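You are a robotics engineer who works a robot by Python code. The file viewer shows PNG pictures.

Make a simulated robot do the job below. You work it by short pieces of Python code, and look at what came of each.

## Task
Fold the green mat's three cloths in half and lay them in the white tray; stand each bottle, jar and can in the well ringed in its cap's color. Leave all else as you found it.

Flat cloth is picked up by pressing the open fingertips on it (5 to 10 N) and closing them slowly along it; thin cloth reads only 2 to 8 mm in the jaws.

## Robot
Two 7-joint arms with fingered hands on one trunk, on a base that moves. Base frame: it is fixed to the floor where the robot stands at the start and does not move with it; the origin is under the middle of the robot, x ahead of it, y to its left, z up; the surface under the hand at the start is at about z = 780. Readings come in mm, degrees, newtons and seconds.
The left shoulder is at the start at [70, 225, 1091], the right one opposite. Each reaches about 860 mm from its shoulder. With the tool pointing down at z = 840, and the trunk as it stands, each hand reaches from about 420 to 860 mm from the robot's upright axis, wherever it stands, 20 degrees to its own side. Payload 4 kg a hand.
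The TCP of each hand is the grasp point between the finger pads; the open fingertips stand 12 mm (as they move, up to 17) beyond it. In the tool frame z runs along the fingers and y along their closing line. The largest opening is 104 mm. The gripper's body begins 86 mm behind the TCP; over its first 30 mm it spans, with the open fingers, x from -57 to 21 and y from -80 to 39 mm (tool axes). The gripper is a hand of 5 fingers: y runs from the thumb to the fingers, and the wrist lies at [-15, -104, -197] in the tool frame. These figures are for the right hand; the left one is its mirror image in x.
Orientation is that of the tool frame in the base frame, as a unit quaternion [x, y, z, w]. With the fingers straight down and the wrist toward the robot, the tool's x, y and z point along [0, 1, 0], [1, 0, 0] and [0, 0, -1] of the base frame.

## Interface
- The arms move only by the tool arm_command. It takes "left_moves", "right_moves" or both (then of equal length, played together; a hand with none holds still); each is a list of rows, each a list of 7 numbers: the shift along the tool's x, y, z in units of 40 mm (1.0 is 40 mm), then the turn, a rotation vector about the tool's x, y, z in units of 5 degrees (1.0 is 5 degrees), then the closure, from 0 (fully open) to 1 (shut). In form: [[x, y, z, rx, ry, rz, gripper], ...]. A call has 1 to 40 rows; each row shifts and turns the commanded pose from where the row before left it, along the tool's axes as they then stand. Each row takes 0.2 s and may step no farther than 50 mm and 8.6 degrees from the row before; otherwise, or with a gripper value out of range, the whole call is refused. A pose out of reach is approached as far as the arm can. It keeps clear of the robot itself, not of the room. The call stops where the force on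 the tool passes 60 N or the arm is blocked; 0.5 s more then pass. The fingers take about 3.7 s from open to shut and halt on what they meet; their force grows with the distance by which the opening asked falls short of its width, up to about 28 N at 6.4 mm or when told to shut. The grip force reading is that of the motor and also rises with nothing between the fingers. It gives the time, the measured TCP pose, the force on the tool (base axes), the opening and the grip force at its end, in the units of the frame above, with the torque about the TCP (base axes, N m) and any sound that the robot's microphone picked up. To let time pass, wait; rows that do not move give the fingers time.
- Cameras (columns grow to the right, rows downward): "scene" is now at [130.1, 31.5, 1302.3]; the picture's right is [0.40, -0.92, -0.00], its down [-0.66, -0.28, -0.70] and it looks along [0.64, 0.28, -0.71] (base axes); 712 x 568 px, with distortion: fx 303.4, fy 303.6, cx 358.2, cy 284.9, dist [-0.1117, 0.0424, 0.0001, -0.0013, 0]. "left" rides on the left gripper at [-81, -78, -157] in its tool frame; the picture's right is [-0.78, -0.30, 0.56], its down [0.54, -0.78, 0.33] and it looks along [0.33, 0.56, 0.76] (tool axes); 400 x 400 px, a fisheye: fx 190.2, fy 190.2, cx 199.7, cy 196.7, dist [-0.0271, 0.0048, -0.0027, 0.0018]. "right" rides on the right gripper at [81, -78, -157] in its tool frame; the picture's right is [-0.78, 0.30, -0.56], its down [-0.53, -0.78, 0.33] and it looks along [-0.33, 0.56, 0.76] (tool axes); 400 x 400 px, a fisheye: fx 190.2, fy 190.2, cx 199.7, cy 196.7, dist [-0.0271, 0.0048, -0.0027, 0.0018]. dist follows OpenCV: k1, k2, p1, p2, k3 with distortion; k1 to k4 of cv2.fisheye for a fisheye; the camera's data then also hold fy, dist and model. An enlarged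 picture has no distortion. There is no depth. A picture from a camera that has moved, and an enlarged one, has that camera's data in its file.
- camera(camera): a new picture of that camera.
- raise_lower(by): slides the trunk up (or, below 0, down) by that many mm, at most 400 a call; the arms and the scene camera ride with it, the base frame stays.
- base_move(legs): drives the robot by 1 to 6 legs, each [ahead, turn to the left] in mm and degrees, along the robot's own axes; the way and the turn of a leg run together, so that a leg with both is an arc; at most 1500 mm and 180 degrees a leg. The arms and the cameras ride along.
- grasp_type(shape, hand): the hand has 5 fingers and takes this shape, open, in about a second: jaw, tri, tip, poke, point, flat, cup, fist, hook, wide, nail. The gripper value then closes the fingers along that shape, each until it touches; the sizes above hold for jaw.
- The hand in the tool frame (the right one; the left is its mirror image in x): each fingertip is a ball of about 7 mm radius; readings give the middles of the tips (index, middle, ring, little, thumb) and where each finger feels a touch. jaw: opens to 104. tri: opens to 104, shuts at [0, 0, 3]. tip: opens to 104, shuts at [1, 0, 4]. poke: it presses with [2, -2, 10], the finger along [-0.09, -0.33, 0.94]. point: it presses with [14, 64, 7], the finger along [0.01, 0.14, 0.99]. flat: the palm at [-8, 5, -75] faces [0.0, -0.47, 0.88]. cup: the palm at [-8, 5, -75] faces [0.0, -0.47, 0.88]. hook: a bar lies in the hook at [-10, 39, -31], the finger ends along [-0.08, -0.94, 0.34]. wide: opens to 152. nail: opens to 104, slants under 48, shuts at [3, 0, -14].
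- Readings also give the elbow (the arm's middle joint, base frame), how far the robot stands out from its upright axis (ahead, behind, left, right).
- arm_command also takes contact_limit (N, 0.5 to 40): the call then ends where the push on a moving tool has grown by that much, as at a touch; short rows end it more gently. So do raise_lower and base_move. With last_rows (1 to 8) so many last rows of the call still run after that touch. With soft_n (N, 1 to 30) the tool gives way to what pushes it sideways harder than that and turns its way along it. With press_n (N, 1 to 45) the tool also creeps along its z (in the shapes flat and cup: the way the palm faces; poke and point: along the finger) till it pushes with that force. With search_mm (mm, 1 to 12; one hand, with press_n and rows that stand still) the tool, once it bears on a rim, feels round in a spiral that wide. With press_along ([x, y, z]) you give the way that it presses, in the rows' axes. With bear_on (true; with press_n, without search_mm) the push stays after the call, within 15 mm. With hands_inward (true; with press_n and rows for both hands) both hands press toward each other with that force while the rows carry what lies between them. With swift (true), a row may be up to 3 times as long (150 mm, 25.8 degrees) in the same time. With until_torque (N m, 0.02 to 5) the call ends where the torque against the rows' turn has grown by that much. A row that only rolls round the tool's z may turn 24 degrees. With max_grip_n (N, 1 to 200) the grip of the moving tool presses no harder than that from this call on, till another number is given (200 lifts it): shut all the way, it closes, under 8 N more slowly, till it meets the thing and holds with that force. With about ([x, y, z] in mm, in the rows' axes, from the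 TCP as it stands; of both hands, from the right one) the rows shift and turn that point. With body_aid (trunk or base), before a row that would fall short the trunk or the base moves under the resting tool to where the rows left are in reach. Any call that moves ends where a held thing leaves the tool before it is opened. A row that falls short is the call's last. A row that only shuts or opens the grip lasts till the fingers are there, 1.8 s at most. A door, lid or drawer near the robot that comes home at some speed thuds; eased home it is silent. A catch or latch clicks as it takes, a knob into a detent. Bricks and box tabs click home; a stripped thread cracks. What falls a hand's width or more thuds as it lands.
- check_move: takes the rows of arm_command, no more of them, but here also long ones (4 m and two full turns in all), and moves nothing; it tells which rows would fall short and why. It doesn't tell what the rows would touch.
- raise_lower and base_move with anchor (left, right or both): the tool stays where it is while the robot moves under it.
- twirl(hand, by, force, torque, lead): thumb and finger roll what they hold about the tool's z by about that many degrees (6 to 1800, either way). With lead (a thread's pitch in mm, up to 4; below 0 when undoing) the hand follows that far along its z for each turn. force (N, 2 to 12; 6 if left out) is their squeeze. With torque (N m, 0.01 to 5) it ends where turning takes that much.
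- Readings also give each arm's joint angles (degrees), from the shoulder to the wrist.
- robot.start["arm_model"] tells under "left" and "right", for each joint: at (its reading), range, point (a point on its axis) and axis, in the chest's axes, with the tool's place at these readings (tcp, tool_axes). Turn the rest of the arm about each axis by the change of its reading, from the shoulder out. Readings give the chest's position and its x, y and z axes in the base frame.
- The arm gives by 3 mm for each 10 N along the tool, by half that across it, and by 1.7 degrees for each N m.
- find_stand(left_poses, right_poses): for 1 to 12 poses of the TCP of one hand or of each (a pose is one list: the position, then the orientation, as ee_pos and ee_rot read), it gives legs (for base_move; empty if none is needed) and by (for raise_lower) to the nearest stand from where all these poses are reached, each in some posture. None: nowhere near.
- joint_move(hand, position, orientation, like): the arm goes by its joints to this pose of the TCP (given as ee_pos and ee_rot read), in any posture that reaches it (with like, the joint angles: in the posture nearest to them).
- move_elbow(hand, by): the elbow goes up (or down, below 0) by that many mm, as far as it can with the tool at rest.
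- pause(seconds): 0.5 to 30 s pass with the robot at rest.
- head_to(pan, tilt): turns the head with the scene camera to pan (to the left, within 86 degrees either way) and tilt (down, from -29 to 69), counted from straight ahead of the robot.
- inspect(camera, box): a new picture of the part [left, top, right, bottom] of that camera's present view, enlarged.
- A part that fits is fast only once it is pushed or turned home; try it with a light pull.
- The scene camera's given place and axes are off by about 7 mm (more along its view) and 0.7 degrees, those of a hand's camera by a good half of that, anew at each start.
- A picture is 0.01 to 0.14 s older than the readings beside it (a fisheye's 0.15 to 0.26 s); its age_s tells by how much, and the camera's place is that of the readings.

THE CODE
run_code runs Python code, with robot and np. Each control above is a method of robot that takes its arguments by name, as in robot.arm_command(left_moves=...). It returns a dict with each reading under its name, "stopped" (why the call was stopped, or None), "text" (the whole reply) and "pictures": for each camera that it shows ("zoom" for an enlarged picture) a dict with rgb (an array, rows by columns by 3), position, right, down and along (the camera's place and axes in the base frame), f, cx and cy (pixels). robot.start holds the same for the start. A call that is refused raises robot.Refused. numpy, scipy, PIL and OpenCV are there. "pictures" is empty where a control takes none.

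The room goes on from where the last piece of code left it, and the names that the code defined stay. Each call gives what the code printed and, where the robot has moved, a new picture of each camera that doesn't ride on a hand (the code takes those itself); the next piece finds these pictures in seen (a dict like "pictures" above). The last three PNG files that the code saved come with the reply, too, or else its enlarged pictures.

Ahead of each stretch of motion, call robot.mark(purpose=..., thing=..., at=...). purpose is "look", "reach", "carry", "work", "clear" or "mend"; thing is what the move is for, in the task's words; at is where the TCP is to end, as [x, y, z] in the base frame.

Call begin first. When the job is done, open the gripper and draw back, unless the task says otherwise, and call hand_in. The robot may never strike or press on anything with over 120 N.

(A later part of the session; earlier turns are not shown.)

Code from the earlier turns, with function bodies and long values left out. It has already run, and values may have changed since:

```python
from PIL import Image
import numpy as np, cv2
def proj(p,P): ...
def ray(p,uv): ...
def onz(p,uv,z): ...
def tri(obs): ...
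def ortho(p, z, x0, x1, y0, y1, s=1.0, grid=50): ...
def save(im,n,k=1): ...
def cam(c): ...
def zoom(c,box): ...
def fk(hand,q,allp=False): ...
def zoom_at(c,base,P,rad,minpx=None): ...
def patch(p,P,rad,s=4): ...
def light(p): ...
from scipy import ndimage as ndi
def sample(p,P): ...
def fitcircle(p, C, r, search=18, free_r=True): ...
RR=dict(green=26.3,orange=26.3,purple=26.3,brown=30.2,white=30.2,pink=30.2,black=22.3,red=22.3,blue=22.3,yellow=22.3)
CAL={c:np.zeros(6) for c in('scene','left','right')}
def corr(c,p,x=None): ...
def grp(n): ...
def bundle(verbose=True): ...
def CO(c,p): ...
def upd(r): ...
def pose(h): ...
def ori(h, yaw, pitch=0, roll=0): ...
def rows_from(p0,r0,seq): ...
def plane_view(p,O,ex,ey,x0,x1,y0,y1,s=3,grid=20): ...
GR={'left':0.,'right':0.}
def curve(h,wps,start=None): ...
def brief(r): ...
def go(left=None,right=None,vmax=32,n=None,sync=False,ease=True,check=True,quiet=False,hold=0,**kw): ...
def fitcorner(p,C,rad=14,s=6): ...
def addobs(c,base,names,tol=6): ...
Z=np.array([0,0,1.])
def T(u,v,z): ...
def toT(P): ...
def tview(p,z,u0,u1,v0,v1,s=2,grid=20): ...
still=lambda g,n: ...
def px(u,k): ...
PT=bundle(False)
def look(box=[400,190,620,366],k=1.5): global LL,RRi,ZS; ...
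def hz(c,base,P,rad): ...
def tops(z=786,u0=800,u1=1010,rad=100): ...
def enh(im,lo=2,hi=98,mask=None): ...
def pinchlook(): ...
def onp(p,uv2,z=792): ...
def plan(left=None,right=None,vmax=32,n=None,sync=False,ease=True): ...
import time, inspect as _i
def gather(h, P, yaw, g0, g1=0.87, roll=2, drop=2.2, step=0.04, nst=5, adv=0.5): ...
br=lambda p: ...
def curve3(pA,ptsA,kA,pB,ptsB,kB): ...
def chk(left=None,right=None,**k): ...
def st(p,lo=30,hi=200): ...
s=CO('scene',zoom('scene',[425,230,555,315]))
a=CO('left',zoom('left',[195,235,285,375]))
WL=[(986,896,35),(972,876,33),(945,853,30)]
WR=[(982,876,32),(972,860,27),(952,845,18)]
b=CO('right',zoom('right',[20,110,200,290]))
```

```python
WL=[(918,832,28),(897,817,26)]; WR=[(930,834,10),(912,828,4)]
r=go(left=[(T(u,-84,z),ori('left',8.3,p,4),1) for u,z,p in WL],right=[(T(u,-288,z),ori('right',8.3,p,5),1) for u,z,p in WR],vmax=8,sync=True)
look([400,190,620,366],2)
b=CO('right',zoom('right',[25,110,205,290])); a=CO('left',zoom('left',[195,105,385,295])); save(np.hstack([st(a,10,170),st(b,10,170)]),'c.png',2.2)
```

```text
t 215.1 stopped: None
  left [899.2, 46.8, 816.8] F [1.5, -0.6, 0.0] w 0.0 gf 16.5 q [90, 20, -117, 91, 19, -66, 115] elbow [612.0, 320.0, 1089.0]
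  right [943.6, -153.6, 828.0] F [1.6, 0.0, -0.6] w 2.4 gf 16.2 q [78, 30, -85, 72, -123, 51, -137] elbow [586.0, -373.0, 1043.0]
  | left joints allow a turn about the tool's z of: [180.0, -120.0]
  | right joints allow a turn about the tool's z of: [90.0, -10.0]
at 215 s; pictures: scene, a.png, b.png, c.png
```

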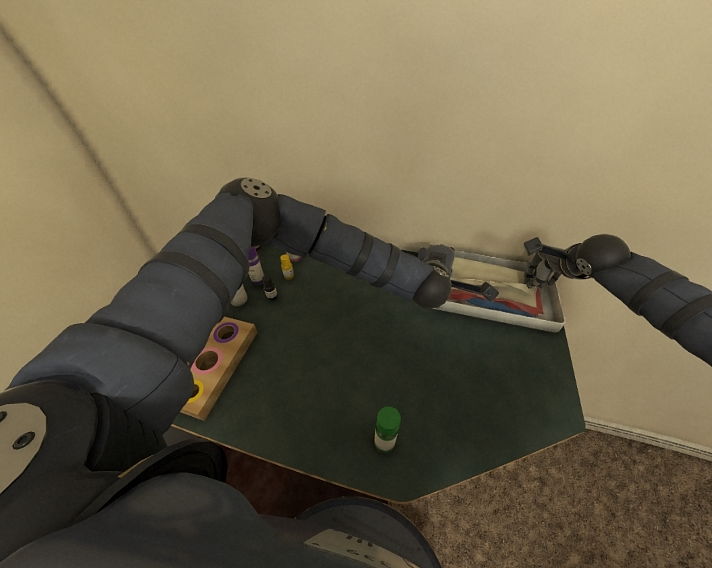

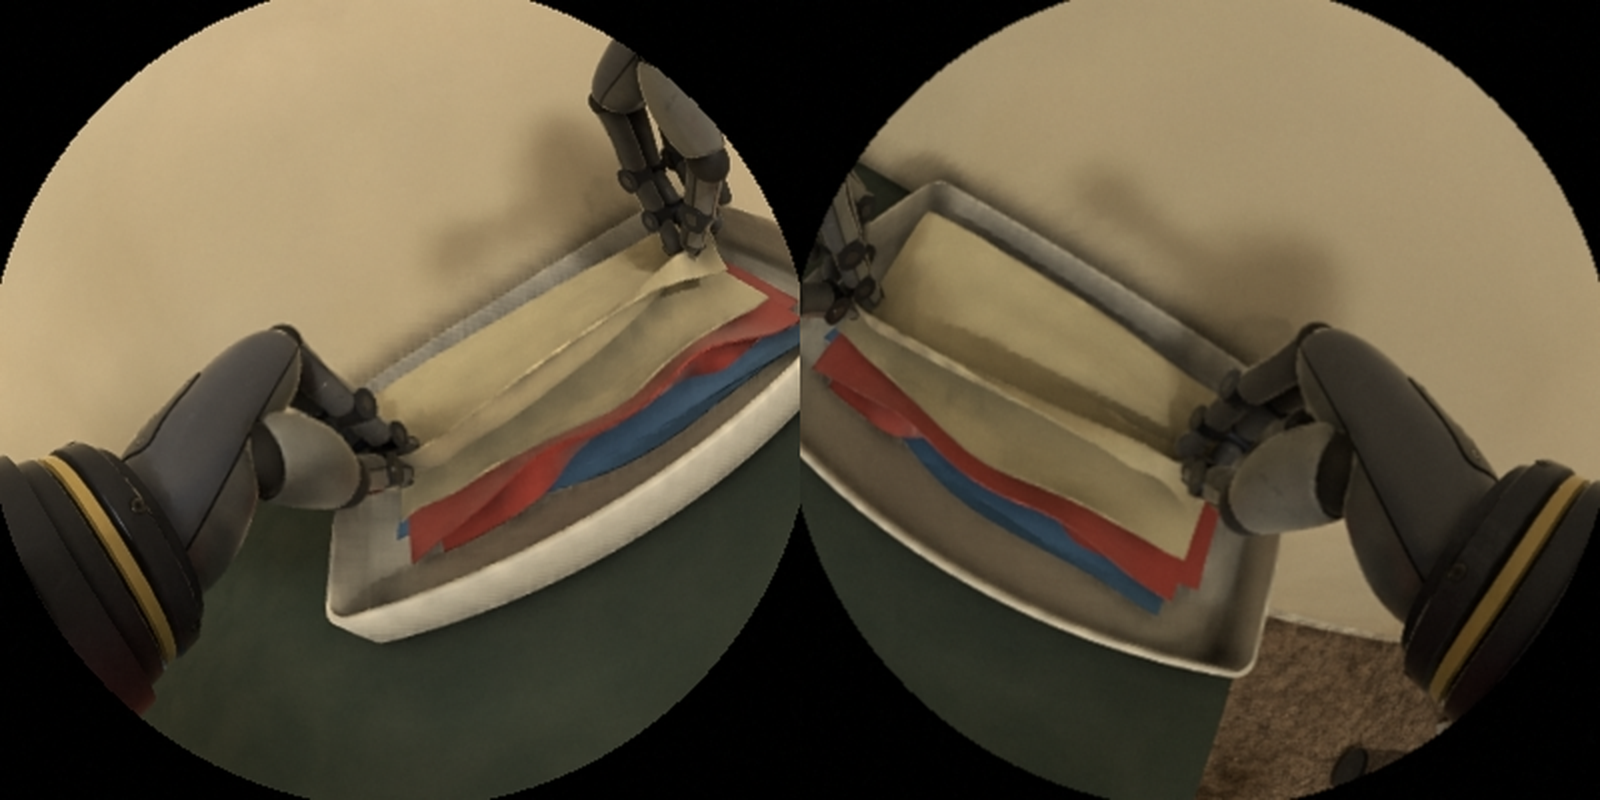

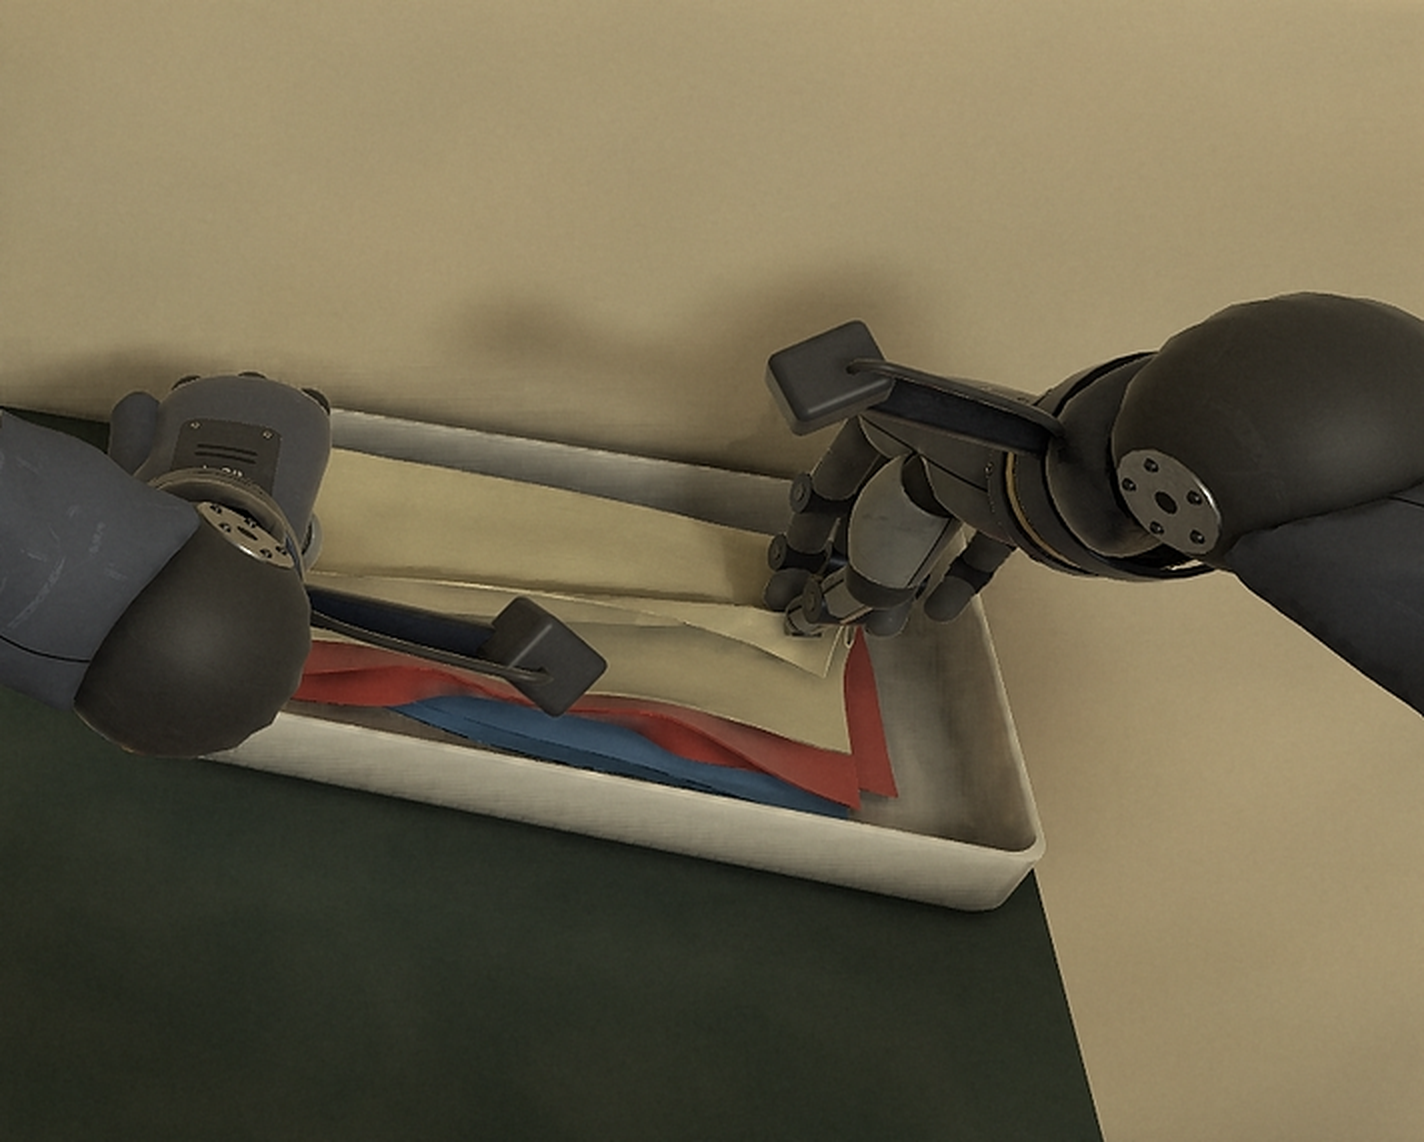

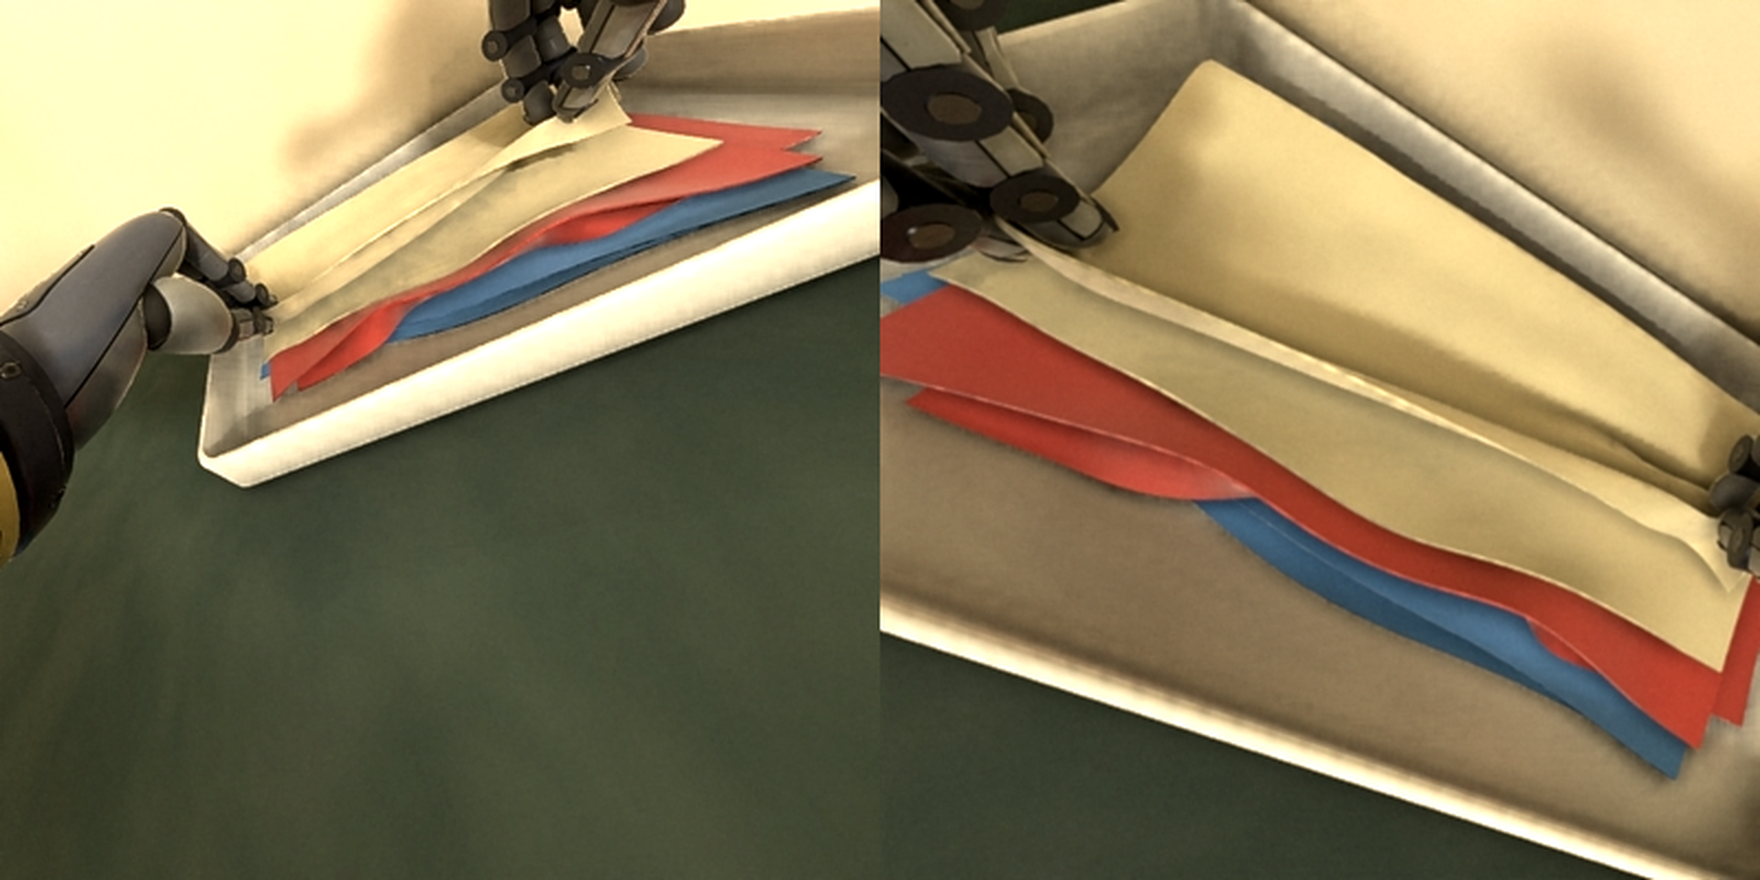

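```python
robot.mark(purpose='clear',thing='beige cloth',at=T(860,-300,900).tolist())
GR.update(left=.97,right=.97)
r=go(left=[(T(886,-84,818),ori('left',8.3,26,4),.80)],right=[(T(901,-288,829),ori('right',8.3,4,5),.76)],n=4,hold=1,quiet=True); print(r['stopped'],r['left_width'],r['right_width'])
if r['stopped'] is None:
    r=go(left=[(T(872,-82,840),ori('left',8.3,24,4),.74),(T(835,-55,905),ori('left',8.3,14,5),.66)],right=[(T(893,-290,852),ori('right',8.3,5,5),.70),(T(850,-310,905),ori('right',8.3,8,6),.66)],vmax=16,sync=True)
look([400,210,590,362],2)
aa,bb=tops(803,820,1020)
```

```text
None 20.7 24.8
t 219.0 stopped: None
  left [833.2, 66.0, 904.6] F [1.1, -1.1, -1.0] w 34.7 gf 0.0 q [104, 30, -112, 108, 42, -69, 104] elbow [584.0, 374.0, 1160.0]
  right [885.1, -184.2, 905.4] F [1.7, -0.7, -0.3] w 34.3 gf 0.0 q [83, 45, -82, 94, -124, 58, -129] elbow [544.0, -442.0, 1070.0]
  | left joints allow a turn about the tool's z of: [60.0, -100.0]
  | right joints allow a turn about the tool's z of: [140.0, -20.0]
at 219 s; pictures: scene, a.png, b.png, c.png
```

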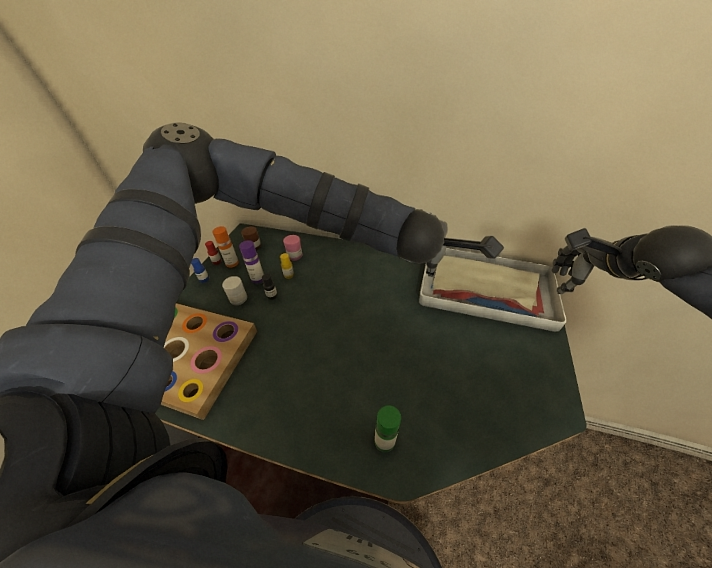

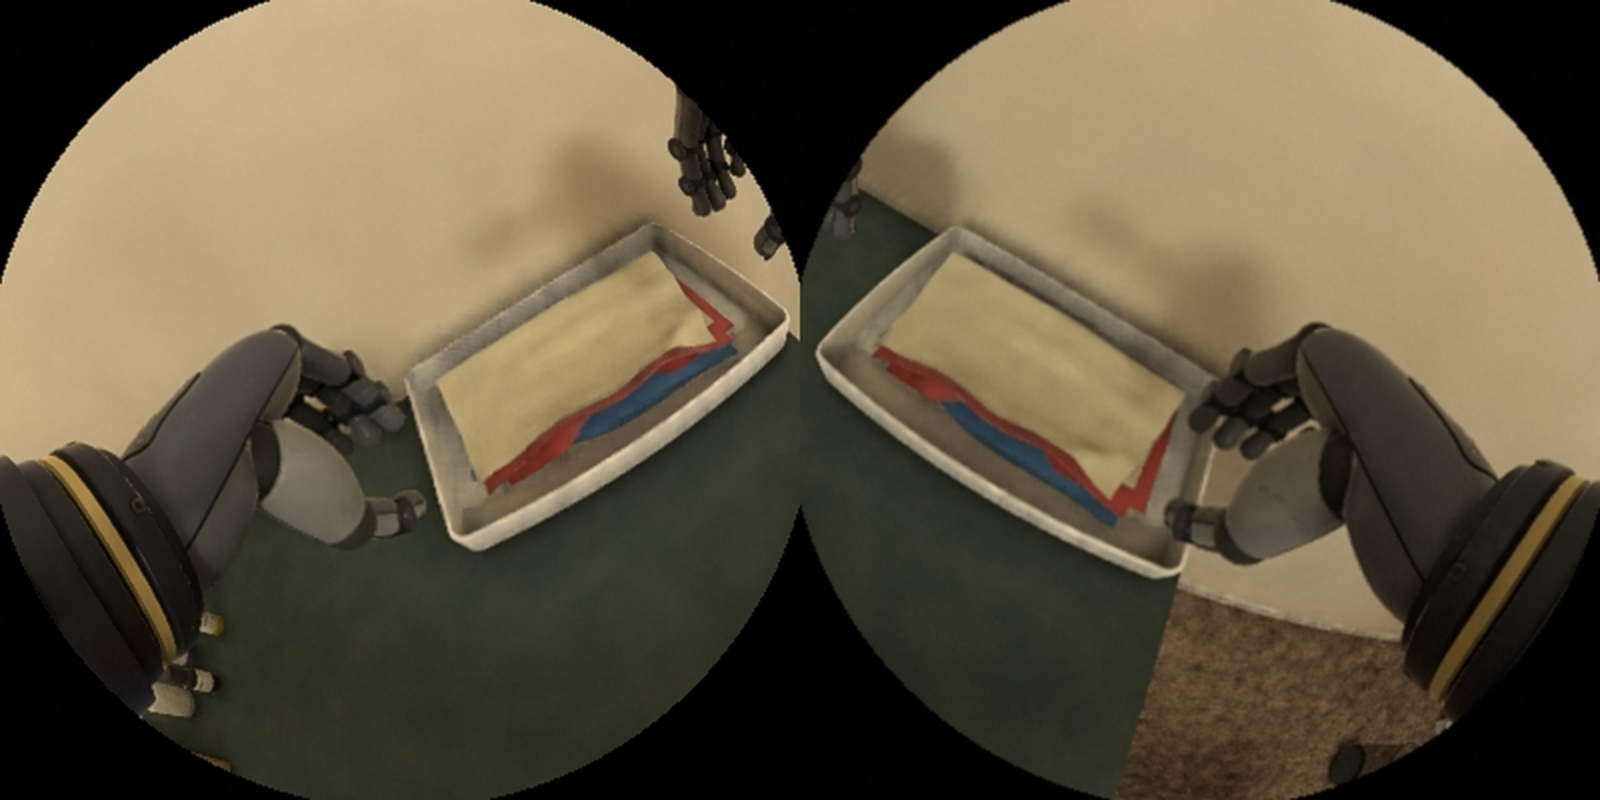

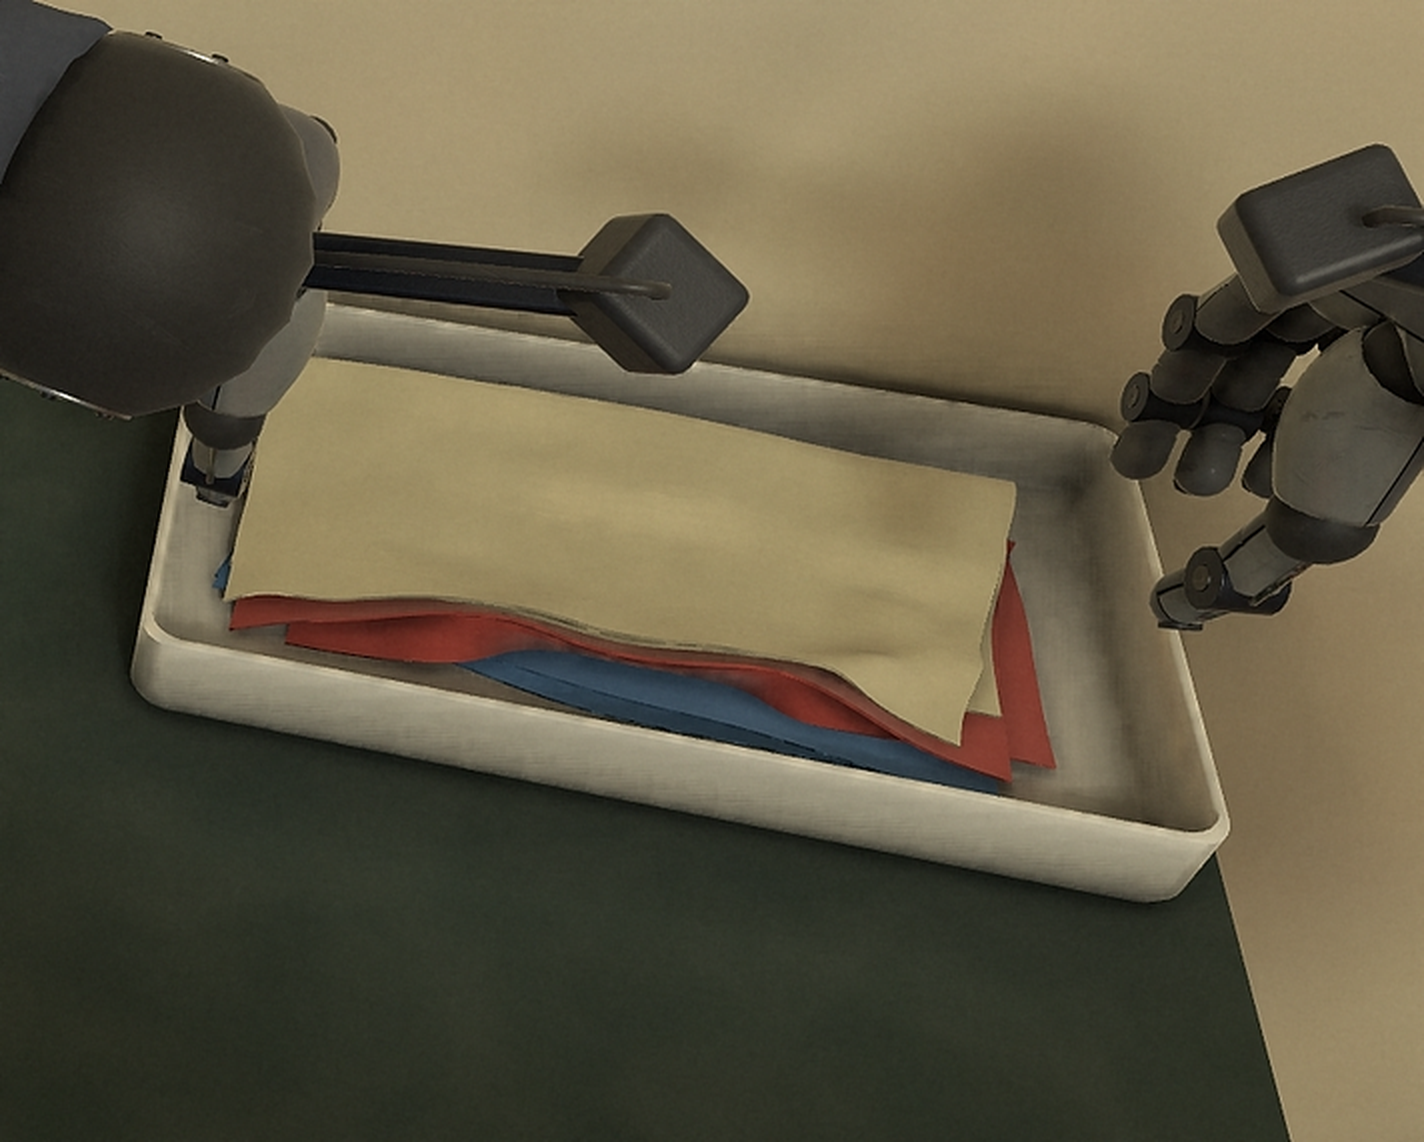

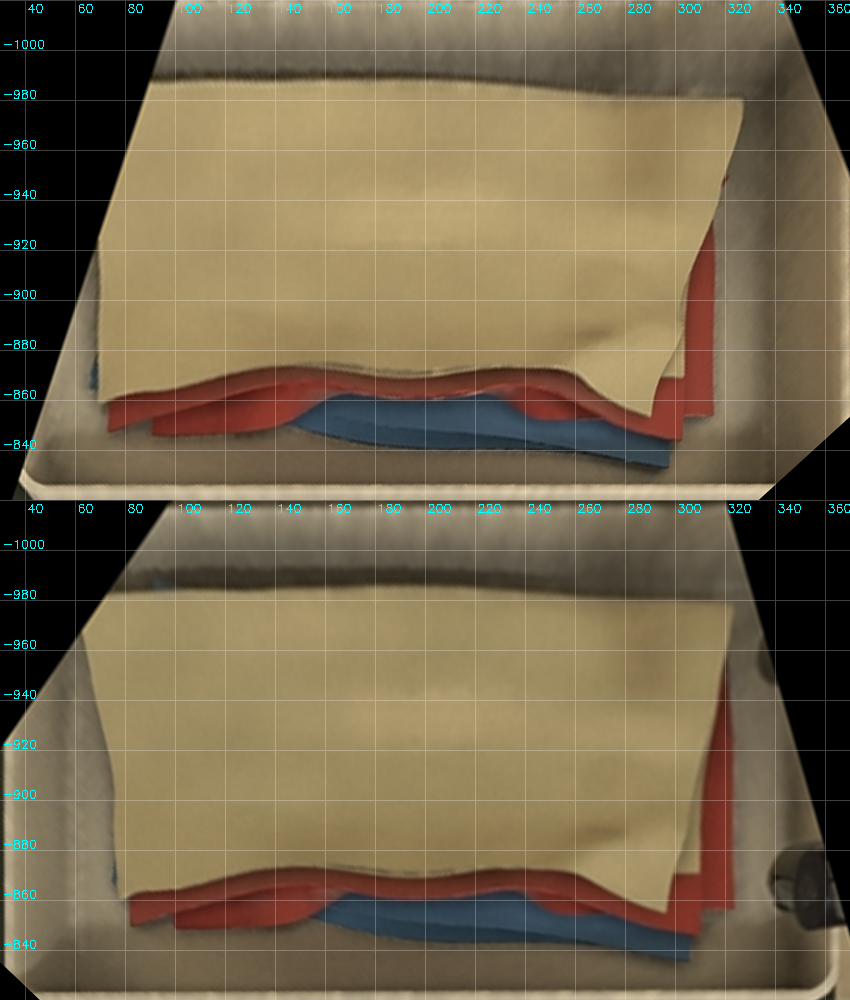

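```python
SC=cam('scene')
g1=CO('scene',zoom('scene',[188,215,310,312])); save(st(g1,0,200),'a.png',2)
g2=CO('scene',zoom('scene',[330,385,448,470])); save(st(g2,0,200),'b.png',1.5)
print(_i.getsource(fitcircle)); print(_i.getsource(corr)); print(CAL); print({k:np.round(v,1).tolist() for k,v in PT.items()}); print(RR)
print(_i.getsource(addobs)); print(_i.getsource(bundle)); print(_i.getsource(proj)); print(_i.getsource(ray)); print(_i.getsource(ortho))
```

```text
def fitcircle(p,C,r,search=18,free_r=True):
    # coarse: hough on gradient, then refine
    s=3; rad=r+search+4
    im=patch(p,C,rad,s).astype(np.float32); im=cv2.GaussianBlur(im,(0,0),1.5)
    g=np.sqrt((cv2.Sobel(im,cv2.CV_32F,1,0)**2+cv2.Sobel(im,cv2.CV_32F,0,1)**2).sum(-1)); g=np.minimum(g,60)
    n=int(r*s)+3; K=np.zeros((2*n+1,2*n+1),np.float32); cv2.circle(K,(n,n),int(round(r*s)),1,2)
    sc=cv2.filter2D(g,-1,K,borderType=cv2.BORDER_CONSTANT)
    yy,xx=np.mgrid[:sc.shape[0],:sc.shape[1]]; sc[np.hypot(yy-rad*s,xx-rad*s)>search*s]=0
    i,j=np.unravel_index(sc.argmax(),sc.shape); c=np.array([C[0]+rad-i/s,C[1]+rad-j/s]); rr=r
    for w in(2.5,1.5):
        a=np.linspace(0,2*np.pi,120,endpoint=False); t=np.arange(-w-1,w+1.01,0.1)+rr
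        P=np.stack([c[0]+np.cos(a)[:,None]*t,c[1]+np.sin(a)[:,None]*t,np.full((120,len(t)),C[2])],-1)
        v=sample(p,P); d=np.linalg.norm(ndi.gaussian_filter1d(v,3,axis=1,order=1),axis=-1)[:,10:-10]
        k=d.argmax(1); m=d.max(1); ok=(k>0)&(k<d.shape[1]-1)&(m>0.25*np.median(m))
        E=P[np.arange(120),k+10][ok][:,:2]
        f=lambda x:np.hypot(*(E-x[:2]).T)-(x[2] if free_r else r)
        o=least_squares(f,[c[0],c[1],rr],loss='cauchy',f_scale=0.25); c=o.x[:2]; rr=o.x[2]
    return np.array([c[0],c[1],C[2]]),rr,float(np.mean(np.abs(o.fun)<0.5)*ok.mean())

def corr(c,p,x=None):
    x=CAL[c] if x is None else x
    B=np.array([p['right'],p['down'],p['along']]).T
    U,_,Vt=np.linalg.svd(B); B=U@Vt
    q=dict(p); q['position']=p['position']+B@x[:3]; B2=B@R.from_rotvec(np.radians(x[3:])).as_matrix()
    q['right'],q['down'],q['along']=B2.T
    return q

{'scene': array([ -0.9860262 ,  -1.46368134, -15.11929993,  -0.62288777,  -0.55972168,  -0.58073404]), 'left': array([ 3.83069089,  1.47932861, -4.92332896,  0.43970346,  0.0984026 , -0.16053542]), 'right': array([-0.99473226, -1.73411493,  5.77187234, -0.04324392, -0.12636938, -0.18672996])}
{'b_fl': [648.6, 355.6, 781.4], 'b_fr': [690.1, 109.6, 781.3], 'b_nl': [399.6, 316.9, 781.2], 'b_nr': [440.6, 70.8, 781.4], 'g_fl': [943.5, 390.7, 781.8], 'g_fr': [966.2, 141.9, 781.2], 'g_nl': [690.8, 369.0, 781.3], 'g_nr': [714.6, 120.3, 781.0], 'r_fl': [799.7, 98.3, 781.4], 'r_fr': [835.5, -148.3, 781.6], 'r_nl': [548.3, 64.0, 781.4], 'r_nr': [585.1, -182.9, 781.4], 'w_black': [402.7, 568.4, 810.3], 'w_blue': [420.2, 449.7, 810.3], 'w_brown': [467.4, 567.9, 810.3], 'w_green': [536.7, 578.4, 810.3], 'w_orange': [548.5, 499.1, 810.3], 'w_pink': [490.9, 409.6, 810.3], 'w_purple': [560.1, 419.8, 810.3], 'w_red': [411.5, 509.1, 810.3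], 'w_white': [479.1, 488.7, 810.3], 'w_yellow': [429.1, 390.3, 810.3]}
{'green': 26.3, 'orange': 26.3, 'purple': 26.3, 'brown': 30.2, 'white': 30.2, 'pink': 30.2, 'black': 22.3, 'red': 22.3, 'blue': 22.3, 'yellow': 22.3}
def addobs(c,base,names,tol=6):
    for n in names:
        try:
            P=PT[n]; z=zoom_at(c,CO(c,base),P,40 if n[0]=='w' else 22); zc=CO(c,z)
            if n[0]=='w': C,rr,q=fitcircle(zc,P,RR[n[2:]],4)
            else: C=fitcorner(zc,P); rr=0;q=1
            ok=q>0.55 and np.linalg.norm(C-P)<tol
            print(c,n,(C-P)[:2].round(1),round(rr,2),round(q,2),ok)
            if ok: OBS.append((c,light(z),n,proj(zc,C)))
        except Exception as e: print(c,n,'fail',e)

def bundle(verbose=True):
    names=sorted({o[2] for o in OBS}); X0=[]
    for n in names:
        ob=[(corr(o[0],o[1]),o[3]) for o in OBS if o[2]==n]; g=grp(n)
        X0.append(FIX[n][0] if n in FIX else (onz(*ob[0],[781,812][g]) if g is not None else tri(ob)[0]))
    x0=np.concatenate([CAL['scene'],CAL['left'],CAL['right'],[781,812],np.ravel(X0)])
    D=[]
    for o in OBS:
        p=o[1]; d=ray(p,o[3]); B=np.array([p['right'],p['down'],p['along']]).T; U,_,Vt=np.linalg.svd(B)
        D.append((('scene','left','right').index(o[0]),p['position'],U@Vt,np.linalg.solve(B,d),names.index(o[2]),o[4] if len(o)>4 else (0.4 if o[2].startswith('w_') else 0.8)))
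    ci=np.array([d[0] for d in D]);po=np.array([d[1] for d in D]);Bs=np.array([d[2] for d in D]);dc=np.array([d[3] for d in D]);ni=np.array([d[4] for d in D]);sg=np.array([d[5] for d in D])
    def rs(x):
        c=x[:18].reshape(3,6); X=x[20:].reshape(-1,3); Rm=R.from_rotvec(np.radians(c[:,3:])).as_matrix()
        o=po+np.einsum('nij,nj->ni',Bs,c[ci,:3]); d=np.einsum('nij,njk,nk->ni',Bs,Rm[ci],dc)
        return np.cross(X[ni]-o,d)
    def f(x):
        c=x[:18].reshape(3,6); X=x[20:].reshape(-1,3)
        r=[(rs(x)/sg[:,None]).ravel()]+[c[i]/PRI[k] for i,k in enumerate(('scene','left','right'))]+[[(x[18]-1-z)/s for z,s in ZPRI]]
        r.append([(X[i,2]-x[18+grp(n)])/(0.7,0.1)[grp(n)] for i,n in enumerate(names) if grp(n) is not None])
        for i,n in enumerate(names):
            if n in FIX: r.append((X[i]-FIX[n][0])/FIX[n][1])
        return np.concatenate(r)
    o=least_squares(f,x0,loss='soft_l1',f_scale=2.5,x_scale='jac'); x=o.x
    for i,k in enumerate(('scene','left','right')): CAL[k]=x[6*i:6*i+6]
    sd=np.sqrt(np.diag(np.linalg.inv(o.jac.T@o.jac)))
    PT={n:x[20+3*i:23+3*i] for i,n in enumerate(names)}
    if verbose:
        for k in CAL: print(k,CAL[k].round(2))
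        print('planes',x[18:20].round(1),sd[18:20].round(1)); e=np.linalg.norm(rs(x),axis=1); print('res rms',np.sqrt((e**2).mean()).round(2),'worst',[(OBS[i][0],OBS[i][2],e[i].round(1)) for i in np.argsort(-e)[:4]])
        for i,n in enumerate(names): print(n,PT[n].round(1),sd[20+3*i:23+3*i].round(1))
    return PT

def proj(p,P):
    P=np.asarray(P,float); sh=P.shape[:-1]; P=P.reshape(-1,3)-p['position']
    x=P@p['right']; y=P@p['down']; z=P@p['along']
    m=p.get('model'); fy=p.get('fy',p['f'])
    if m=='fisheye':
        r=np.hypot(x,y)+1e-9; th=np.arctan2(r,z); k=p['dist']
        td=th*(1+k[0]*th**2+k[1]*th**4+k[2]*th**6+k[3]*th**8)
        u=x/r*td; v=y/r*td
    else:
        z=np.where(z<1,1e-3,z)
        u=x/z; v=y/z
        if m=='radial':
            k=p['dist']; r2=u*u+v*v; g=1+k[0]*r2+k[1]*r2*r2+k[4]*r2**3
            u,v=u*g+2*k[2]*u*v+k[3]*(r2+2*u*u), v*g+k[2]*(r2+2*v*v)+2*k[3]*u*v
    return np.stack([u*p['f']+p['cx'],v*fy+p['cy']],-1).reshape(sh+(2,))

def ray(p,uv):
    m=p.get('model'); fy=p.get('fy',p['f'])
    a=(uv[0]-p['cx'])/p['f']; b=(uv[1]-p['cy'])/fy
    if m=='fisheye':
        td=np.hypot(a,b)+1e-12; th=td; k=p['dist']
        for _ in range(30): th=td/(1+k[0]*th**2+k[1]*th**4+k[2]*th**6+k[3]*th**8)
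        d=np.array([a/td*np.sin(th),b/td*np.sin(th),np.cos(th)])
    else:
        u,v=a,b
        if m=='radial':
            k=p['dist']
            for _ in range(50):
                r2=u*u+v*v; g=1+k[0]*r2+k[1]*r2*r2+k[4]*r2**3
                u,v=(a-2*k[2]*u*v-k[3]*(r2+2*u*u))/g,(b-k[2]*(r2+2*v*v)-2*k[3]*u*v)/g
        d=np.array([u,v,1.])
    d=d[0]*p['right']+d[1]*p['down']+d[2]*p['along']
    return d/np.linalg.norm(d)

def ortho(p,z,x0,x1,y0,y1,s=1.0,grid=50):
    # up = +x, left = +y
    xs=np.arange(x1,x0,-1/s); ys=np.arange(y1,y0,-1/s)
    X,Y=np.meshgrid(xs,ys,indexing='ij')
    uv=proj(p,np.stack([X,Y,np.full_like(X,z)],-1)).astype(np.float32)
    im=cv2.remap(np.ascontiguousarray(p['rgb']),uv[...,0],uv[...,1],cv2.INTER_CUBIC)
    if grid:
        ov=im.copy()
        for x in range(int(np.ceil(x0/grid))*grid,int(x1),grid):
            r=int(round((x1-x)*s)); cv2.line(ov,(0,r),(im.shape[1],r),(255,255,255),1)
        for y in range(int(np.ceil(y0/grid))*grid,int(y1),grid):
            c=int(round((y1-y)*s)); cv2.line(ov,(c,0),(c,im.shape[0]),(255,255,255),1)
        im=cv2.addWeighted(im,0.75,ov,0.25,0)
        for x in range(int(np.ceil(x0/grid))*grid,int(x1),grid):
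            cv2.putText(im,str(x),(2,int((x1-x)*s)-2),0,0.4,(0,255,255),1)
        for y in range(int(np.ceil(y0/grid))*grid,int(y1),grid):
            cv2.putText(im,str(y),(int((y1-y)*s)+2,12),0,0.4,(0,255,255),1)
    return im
at 219 s; pictures: a.png, b.png
```

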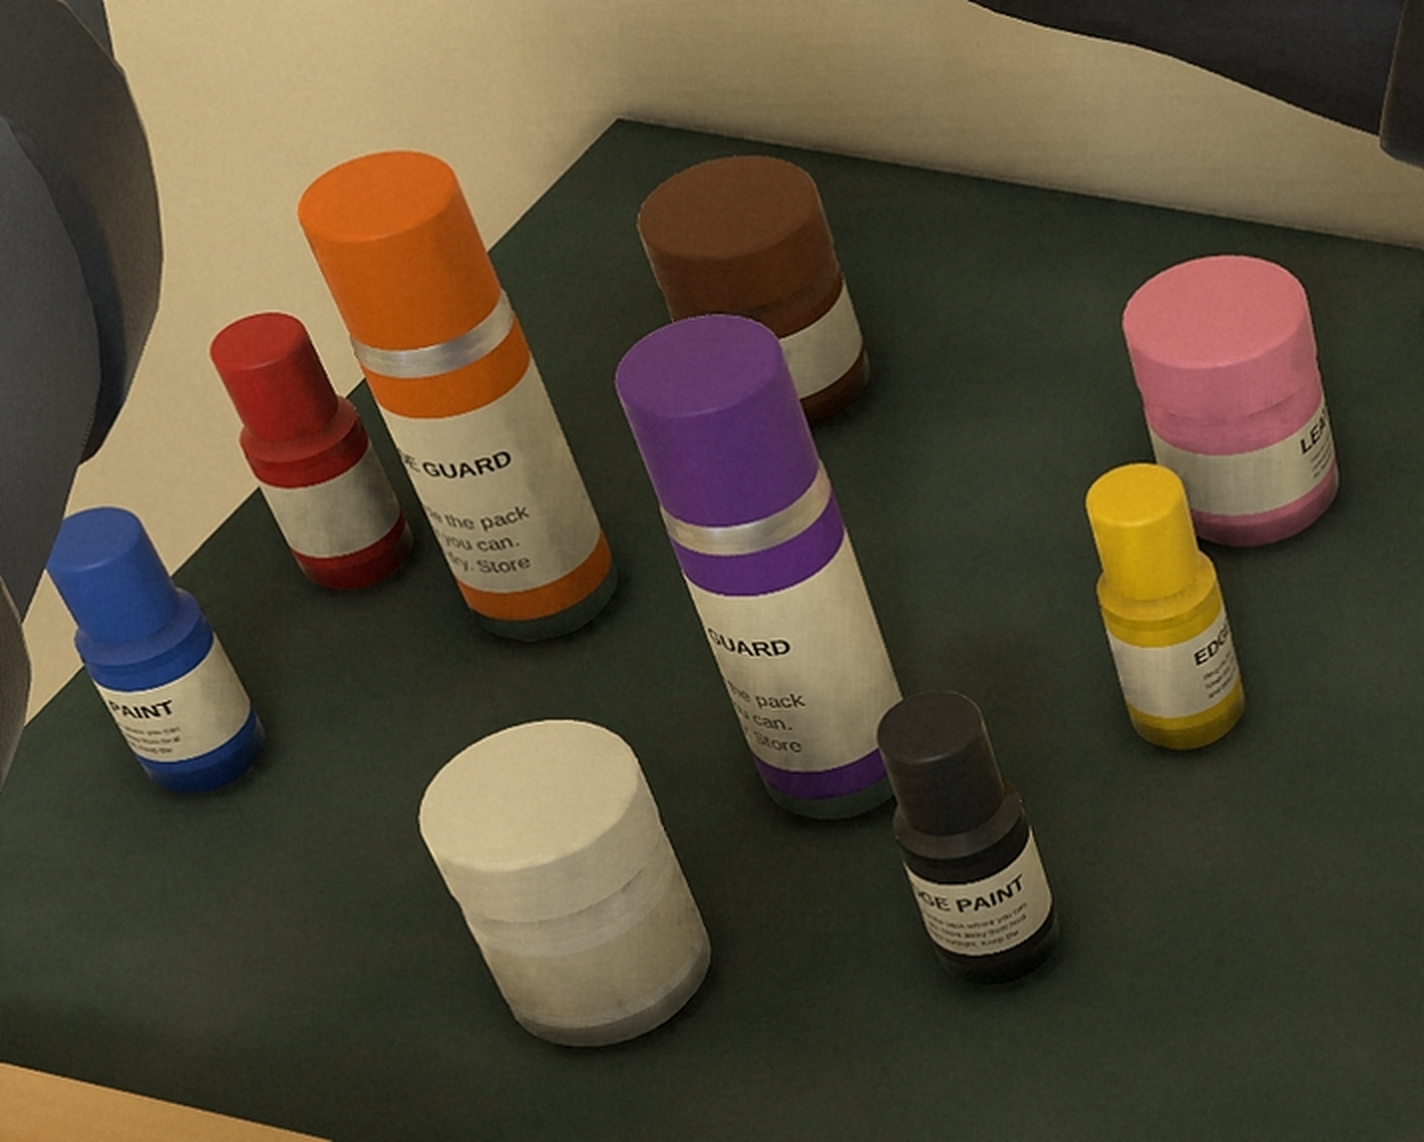

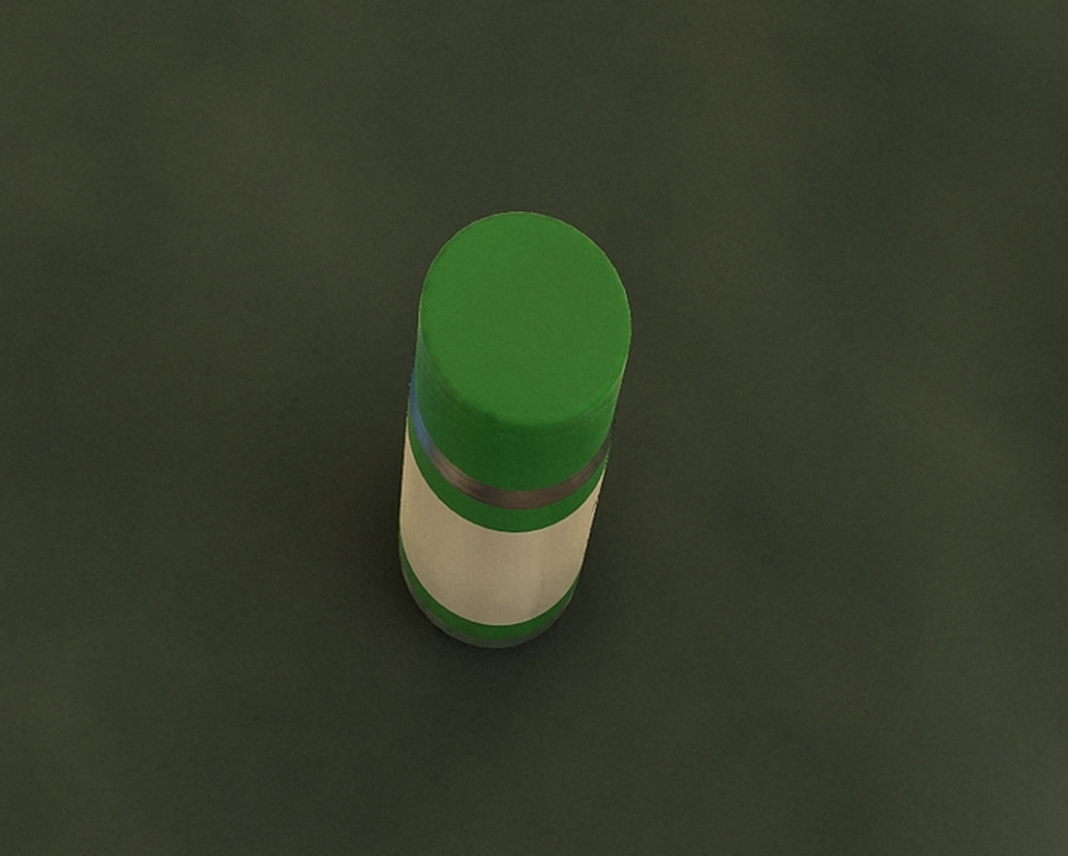

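```python
ZT=780.3
TYPE=dict(green='can',orange='can',purple='can',white='jar',pink='jar',brown='jar',black='bot',yellow='bot',blue='bot',red='bot')
# shape: rb body radius, rc cap radius, H height, hs top of body, hc bottom of cap, l0/l1 label
SH=dict(can=dict(rb=17,rc=16.5,H=116.5,hs=80,hc=88,l0=13,l1=68),jar=dict(rb=21,rc=21,H=53,hs=35,hc=42,l0=9,l1=29),bot=dict(rb=13,rc=9.5,H=68,hs=42,hc=48,l0=10,l1=33))
def model(p,B,ax,sh,parts='tsbl'):
    # 3D points on edges and 3D tangents
    ax=ax/np.linalg.norm(ax); c=p['position']-B; e1=c-ax*(c@ax); D=np.linalg.norm(e1); e1/=D; e2=np.cross(ax,e1); P=[];Tn=[]
    def arc(r,h,a0,a1,n):
        a=np.linspace(a0,a1,n); P.extend(B+ax*h+r*(np.outer(np.cos(a),e1)+np.outer(np.sin(a),e2))); Tn.extend(np.outer(-np.sin(a),e1)+np.outer(np.cos(a),e2))
    def side(r,h0,h1,n):
        a=np.arccos(min(.99,r/D))
        for s_ in(1,-1):
            for h in np.linspace(h0,h1,n): P.append(B+ax*h+r*(np.cos(a)*e1+s_*np.sin(a)*e2)); Tn.append(ax)
    if 't' in parts: arc(sh['rc']-.3,sh['H']-.3,1.7,2*np.pi-1.7,24)
    if 's' in parts: side(sh['rb'],4,sh['hs']-2,16); side(sh['rc'],sh['hc']+2,sh['H']-2,8)
    if 'b' in parts: arc(sh['rb']-.5,.4,-1.3,1.3,20)
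    if 'l' in parts: arc(sh['rb'],sh['l0'],-1.2,1.2,14); arc(sh['rb'],sh['l1'],-1.2,1.2,14)
    return np.array(P),np.array(Tn)
def edges(p,P,Tn,w,sig=1.0):
    uv=proj(p,P); t=proj(p,P+Tn*.5)-uv; t/=np.linalg.norm(t,axis=1)[:,None]; n=np.c_[-t[:,1],t[:,0]]
    s_=np.arange(-w-3,w+3.01,.25); im=np.sqrt(p['rgb'].astype(np.float32)+4)
    v=0
    for o in(-1.5,0,1.5):
        q=(uv[:,None]+n[:,None]*s_[None,:,None]+t[:,None]*o).astype(np.float32); v=v+cv2.remap(im,q[...,0],q[...,1],cv2.INTER_LINEAR,borderMode=cv2.BORDER_REPLICATE)
    d=np.linalg.norm(ndi.gaussian_filter1d(v,sig*4,axis=1,order=1),axis=-1)[:,12:-12]*4/3; k=d.argmax(1); m=d.max(1)
    H_,W_=im.shape[:2]; ok=(k>0)&(k<d.shape[1]-1)&(m>.25)&(uv>2).all(1)&(uv[:,0]<W_-3)&(uv[:,1]<H_-3)
    return uv+n*s_[12:-12][k][:,None],n,ok
def overlay(p,items,k=2,base=None):
    im=np.array(Image.fromarray(st(p,0,200)).resize((int(p['rgb'].shape[1]*k),int(p['rgb'].shape[0]*k)),Image.LANCZOS)) if base is None else base
    for B,ax,sh,parts in items:
        for q in proj(p,model(p,B,ax,sh,parts)[0]): cv2.circle(im,tuple(int(round(x)) for x in (q+.5)*k-.5),2,(0,255,255),-1)
    return im
top=dict(orange=(378,197),purple=(698,365),red=(258,342),blue=(98,540),white=(530,795),black=(930,730),yellow=(1137,492),pink=(1213,312),brown=(727,208))
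bot=dict(orange=(545,640),purple=(835,818),red=(355,589),blue=(205,793),white=(595,1047),black=(1000,982),yellow=(1190,750),pink=(1255,546))
C={}
for n in bot:
    b_=onz(g1,px(bot[n],2),ZT); d=b_-g1['position']; d[2]=0; d/=np.linalg.norm(d); B=b_+d*SH[TYPE[n]]['rb']
    rt=ray(g1,px(top[n],2)); t=((B-g1['position'])@d)/(rt@d); X=g1['position']+t*rt; print(n,B.round(1),(X-[0,0,ZT]).round(1)); C[n]=np.r_[X[:2],ZT]
C['brown']=np.r_[onz(g1,px(top['brown'],2),ZT+52)[:2],ZT]; C['green']=np.r_[onz(g2,px((525,317),1.5),ZT+116.5)[:2],ZT]; print(C['brown'],C['green'])
save(overlay(g1,[(C[n],Z,SH[TYPE[n]],'tsbl') for n in top]),'a.png')
```

```text
orange [750.2 579.4 780.3] [753.9 576.8 114.9]
purple [730.6 478.1 780.3] [734.7 474.7 114.5]
red [743.4 631.4 780.3] [746.9 629.2  64.6]
blue [675.2 613.7 780.3] [680.2 610.9  64. ]
white [655.9 487.1 780.3] [663.7 482.   52.7]
black [702.5 411.3 780.3] [704.5 409.5  62.8]
yellow [779.6 412.3 780.3] [781.3 410.5  65.9]
pink [852.1 442.  780.3] [853.5 440.4  55. ]
[844.84919056 577.25386793 780.3       ] [503.11017426  40.20894511 780.3       ]
at 219 s; pictures: a.png
```

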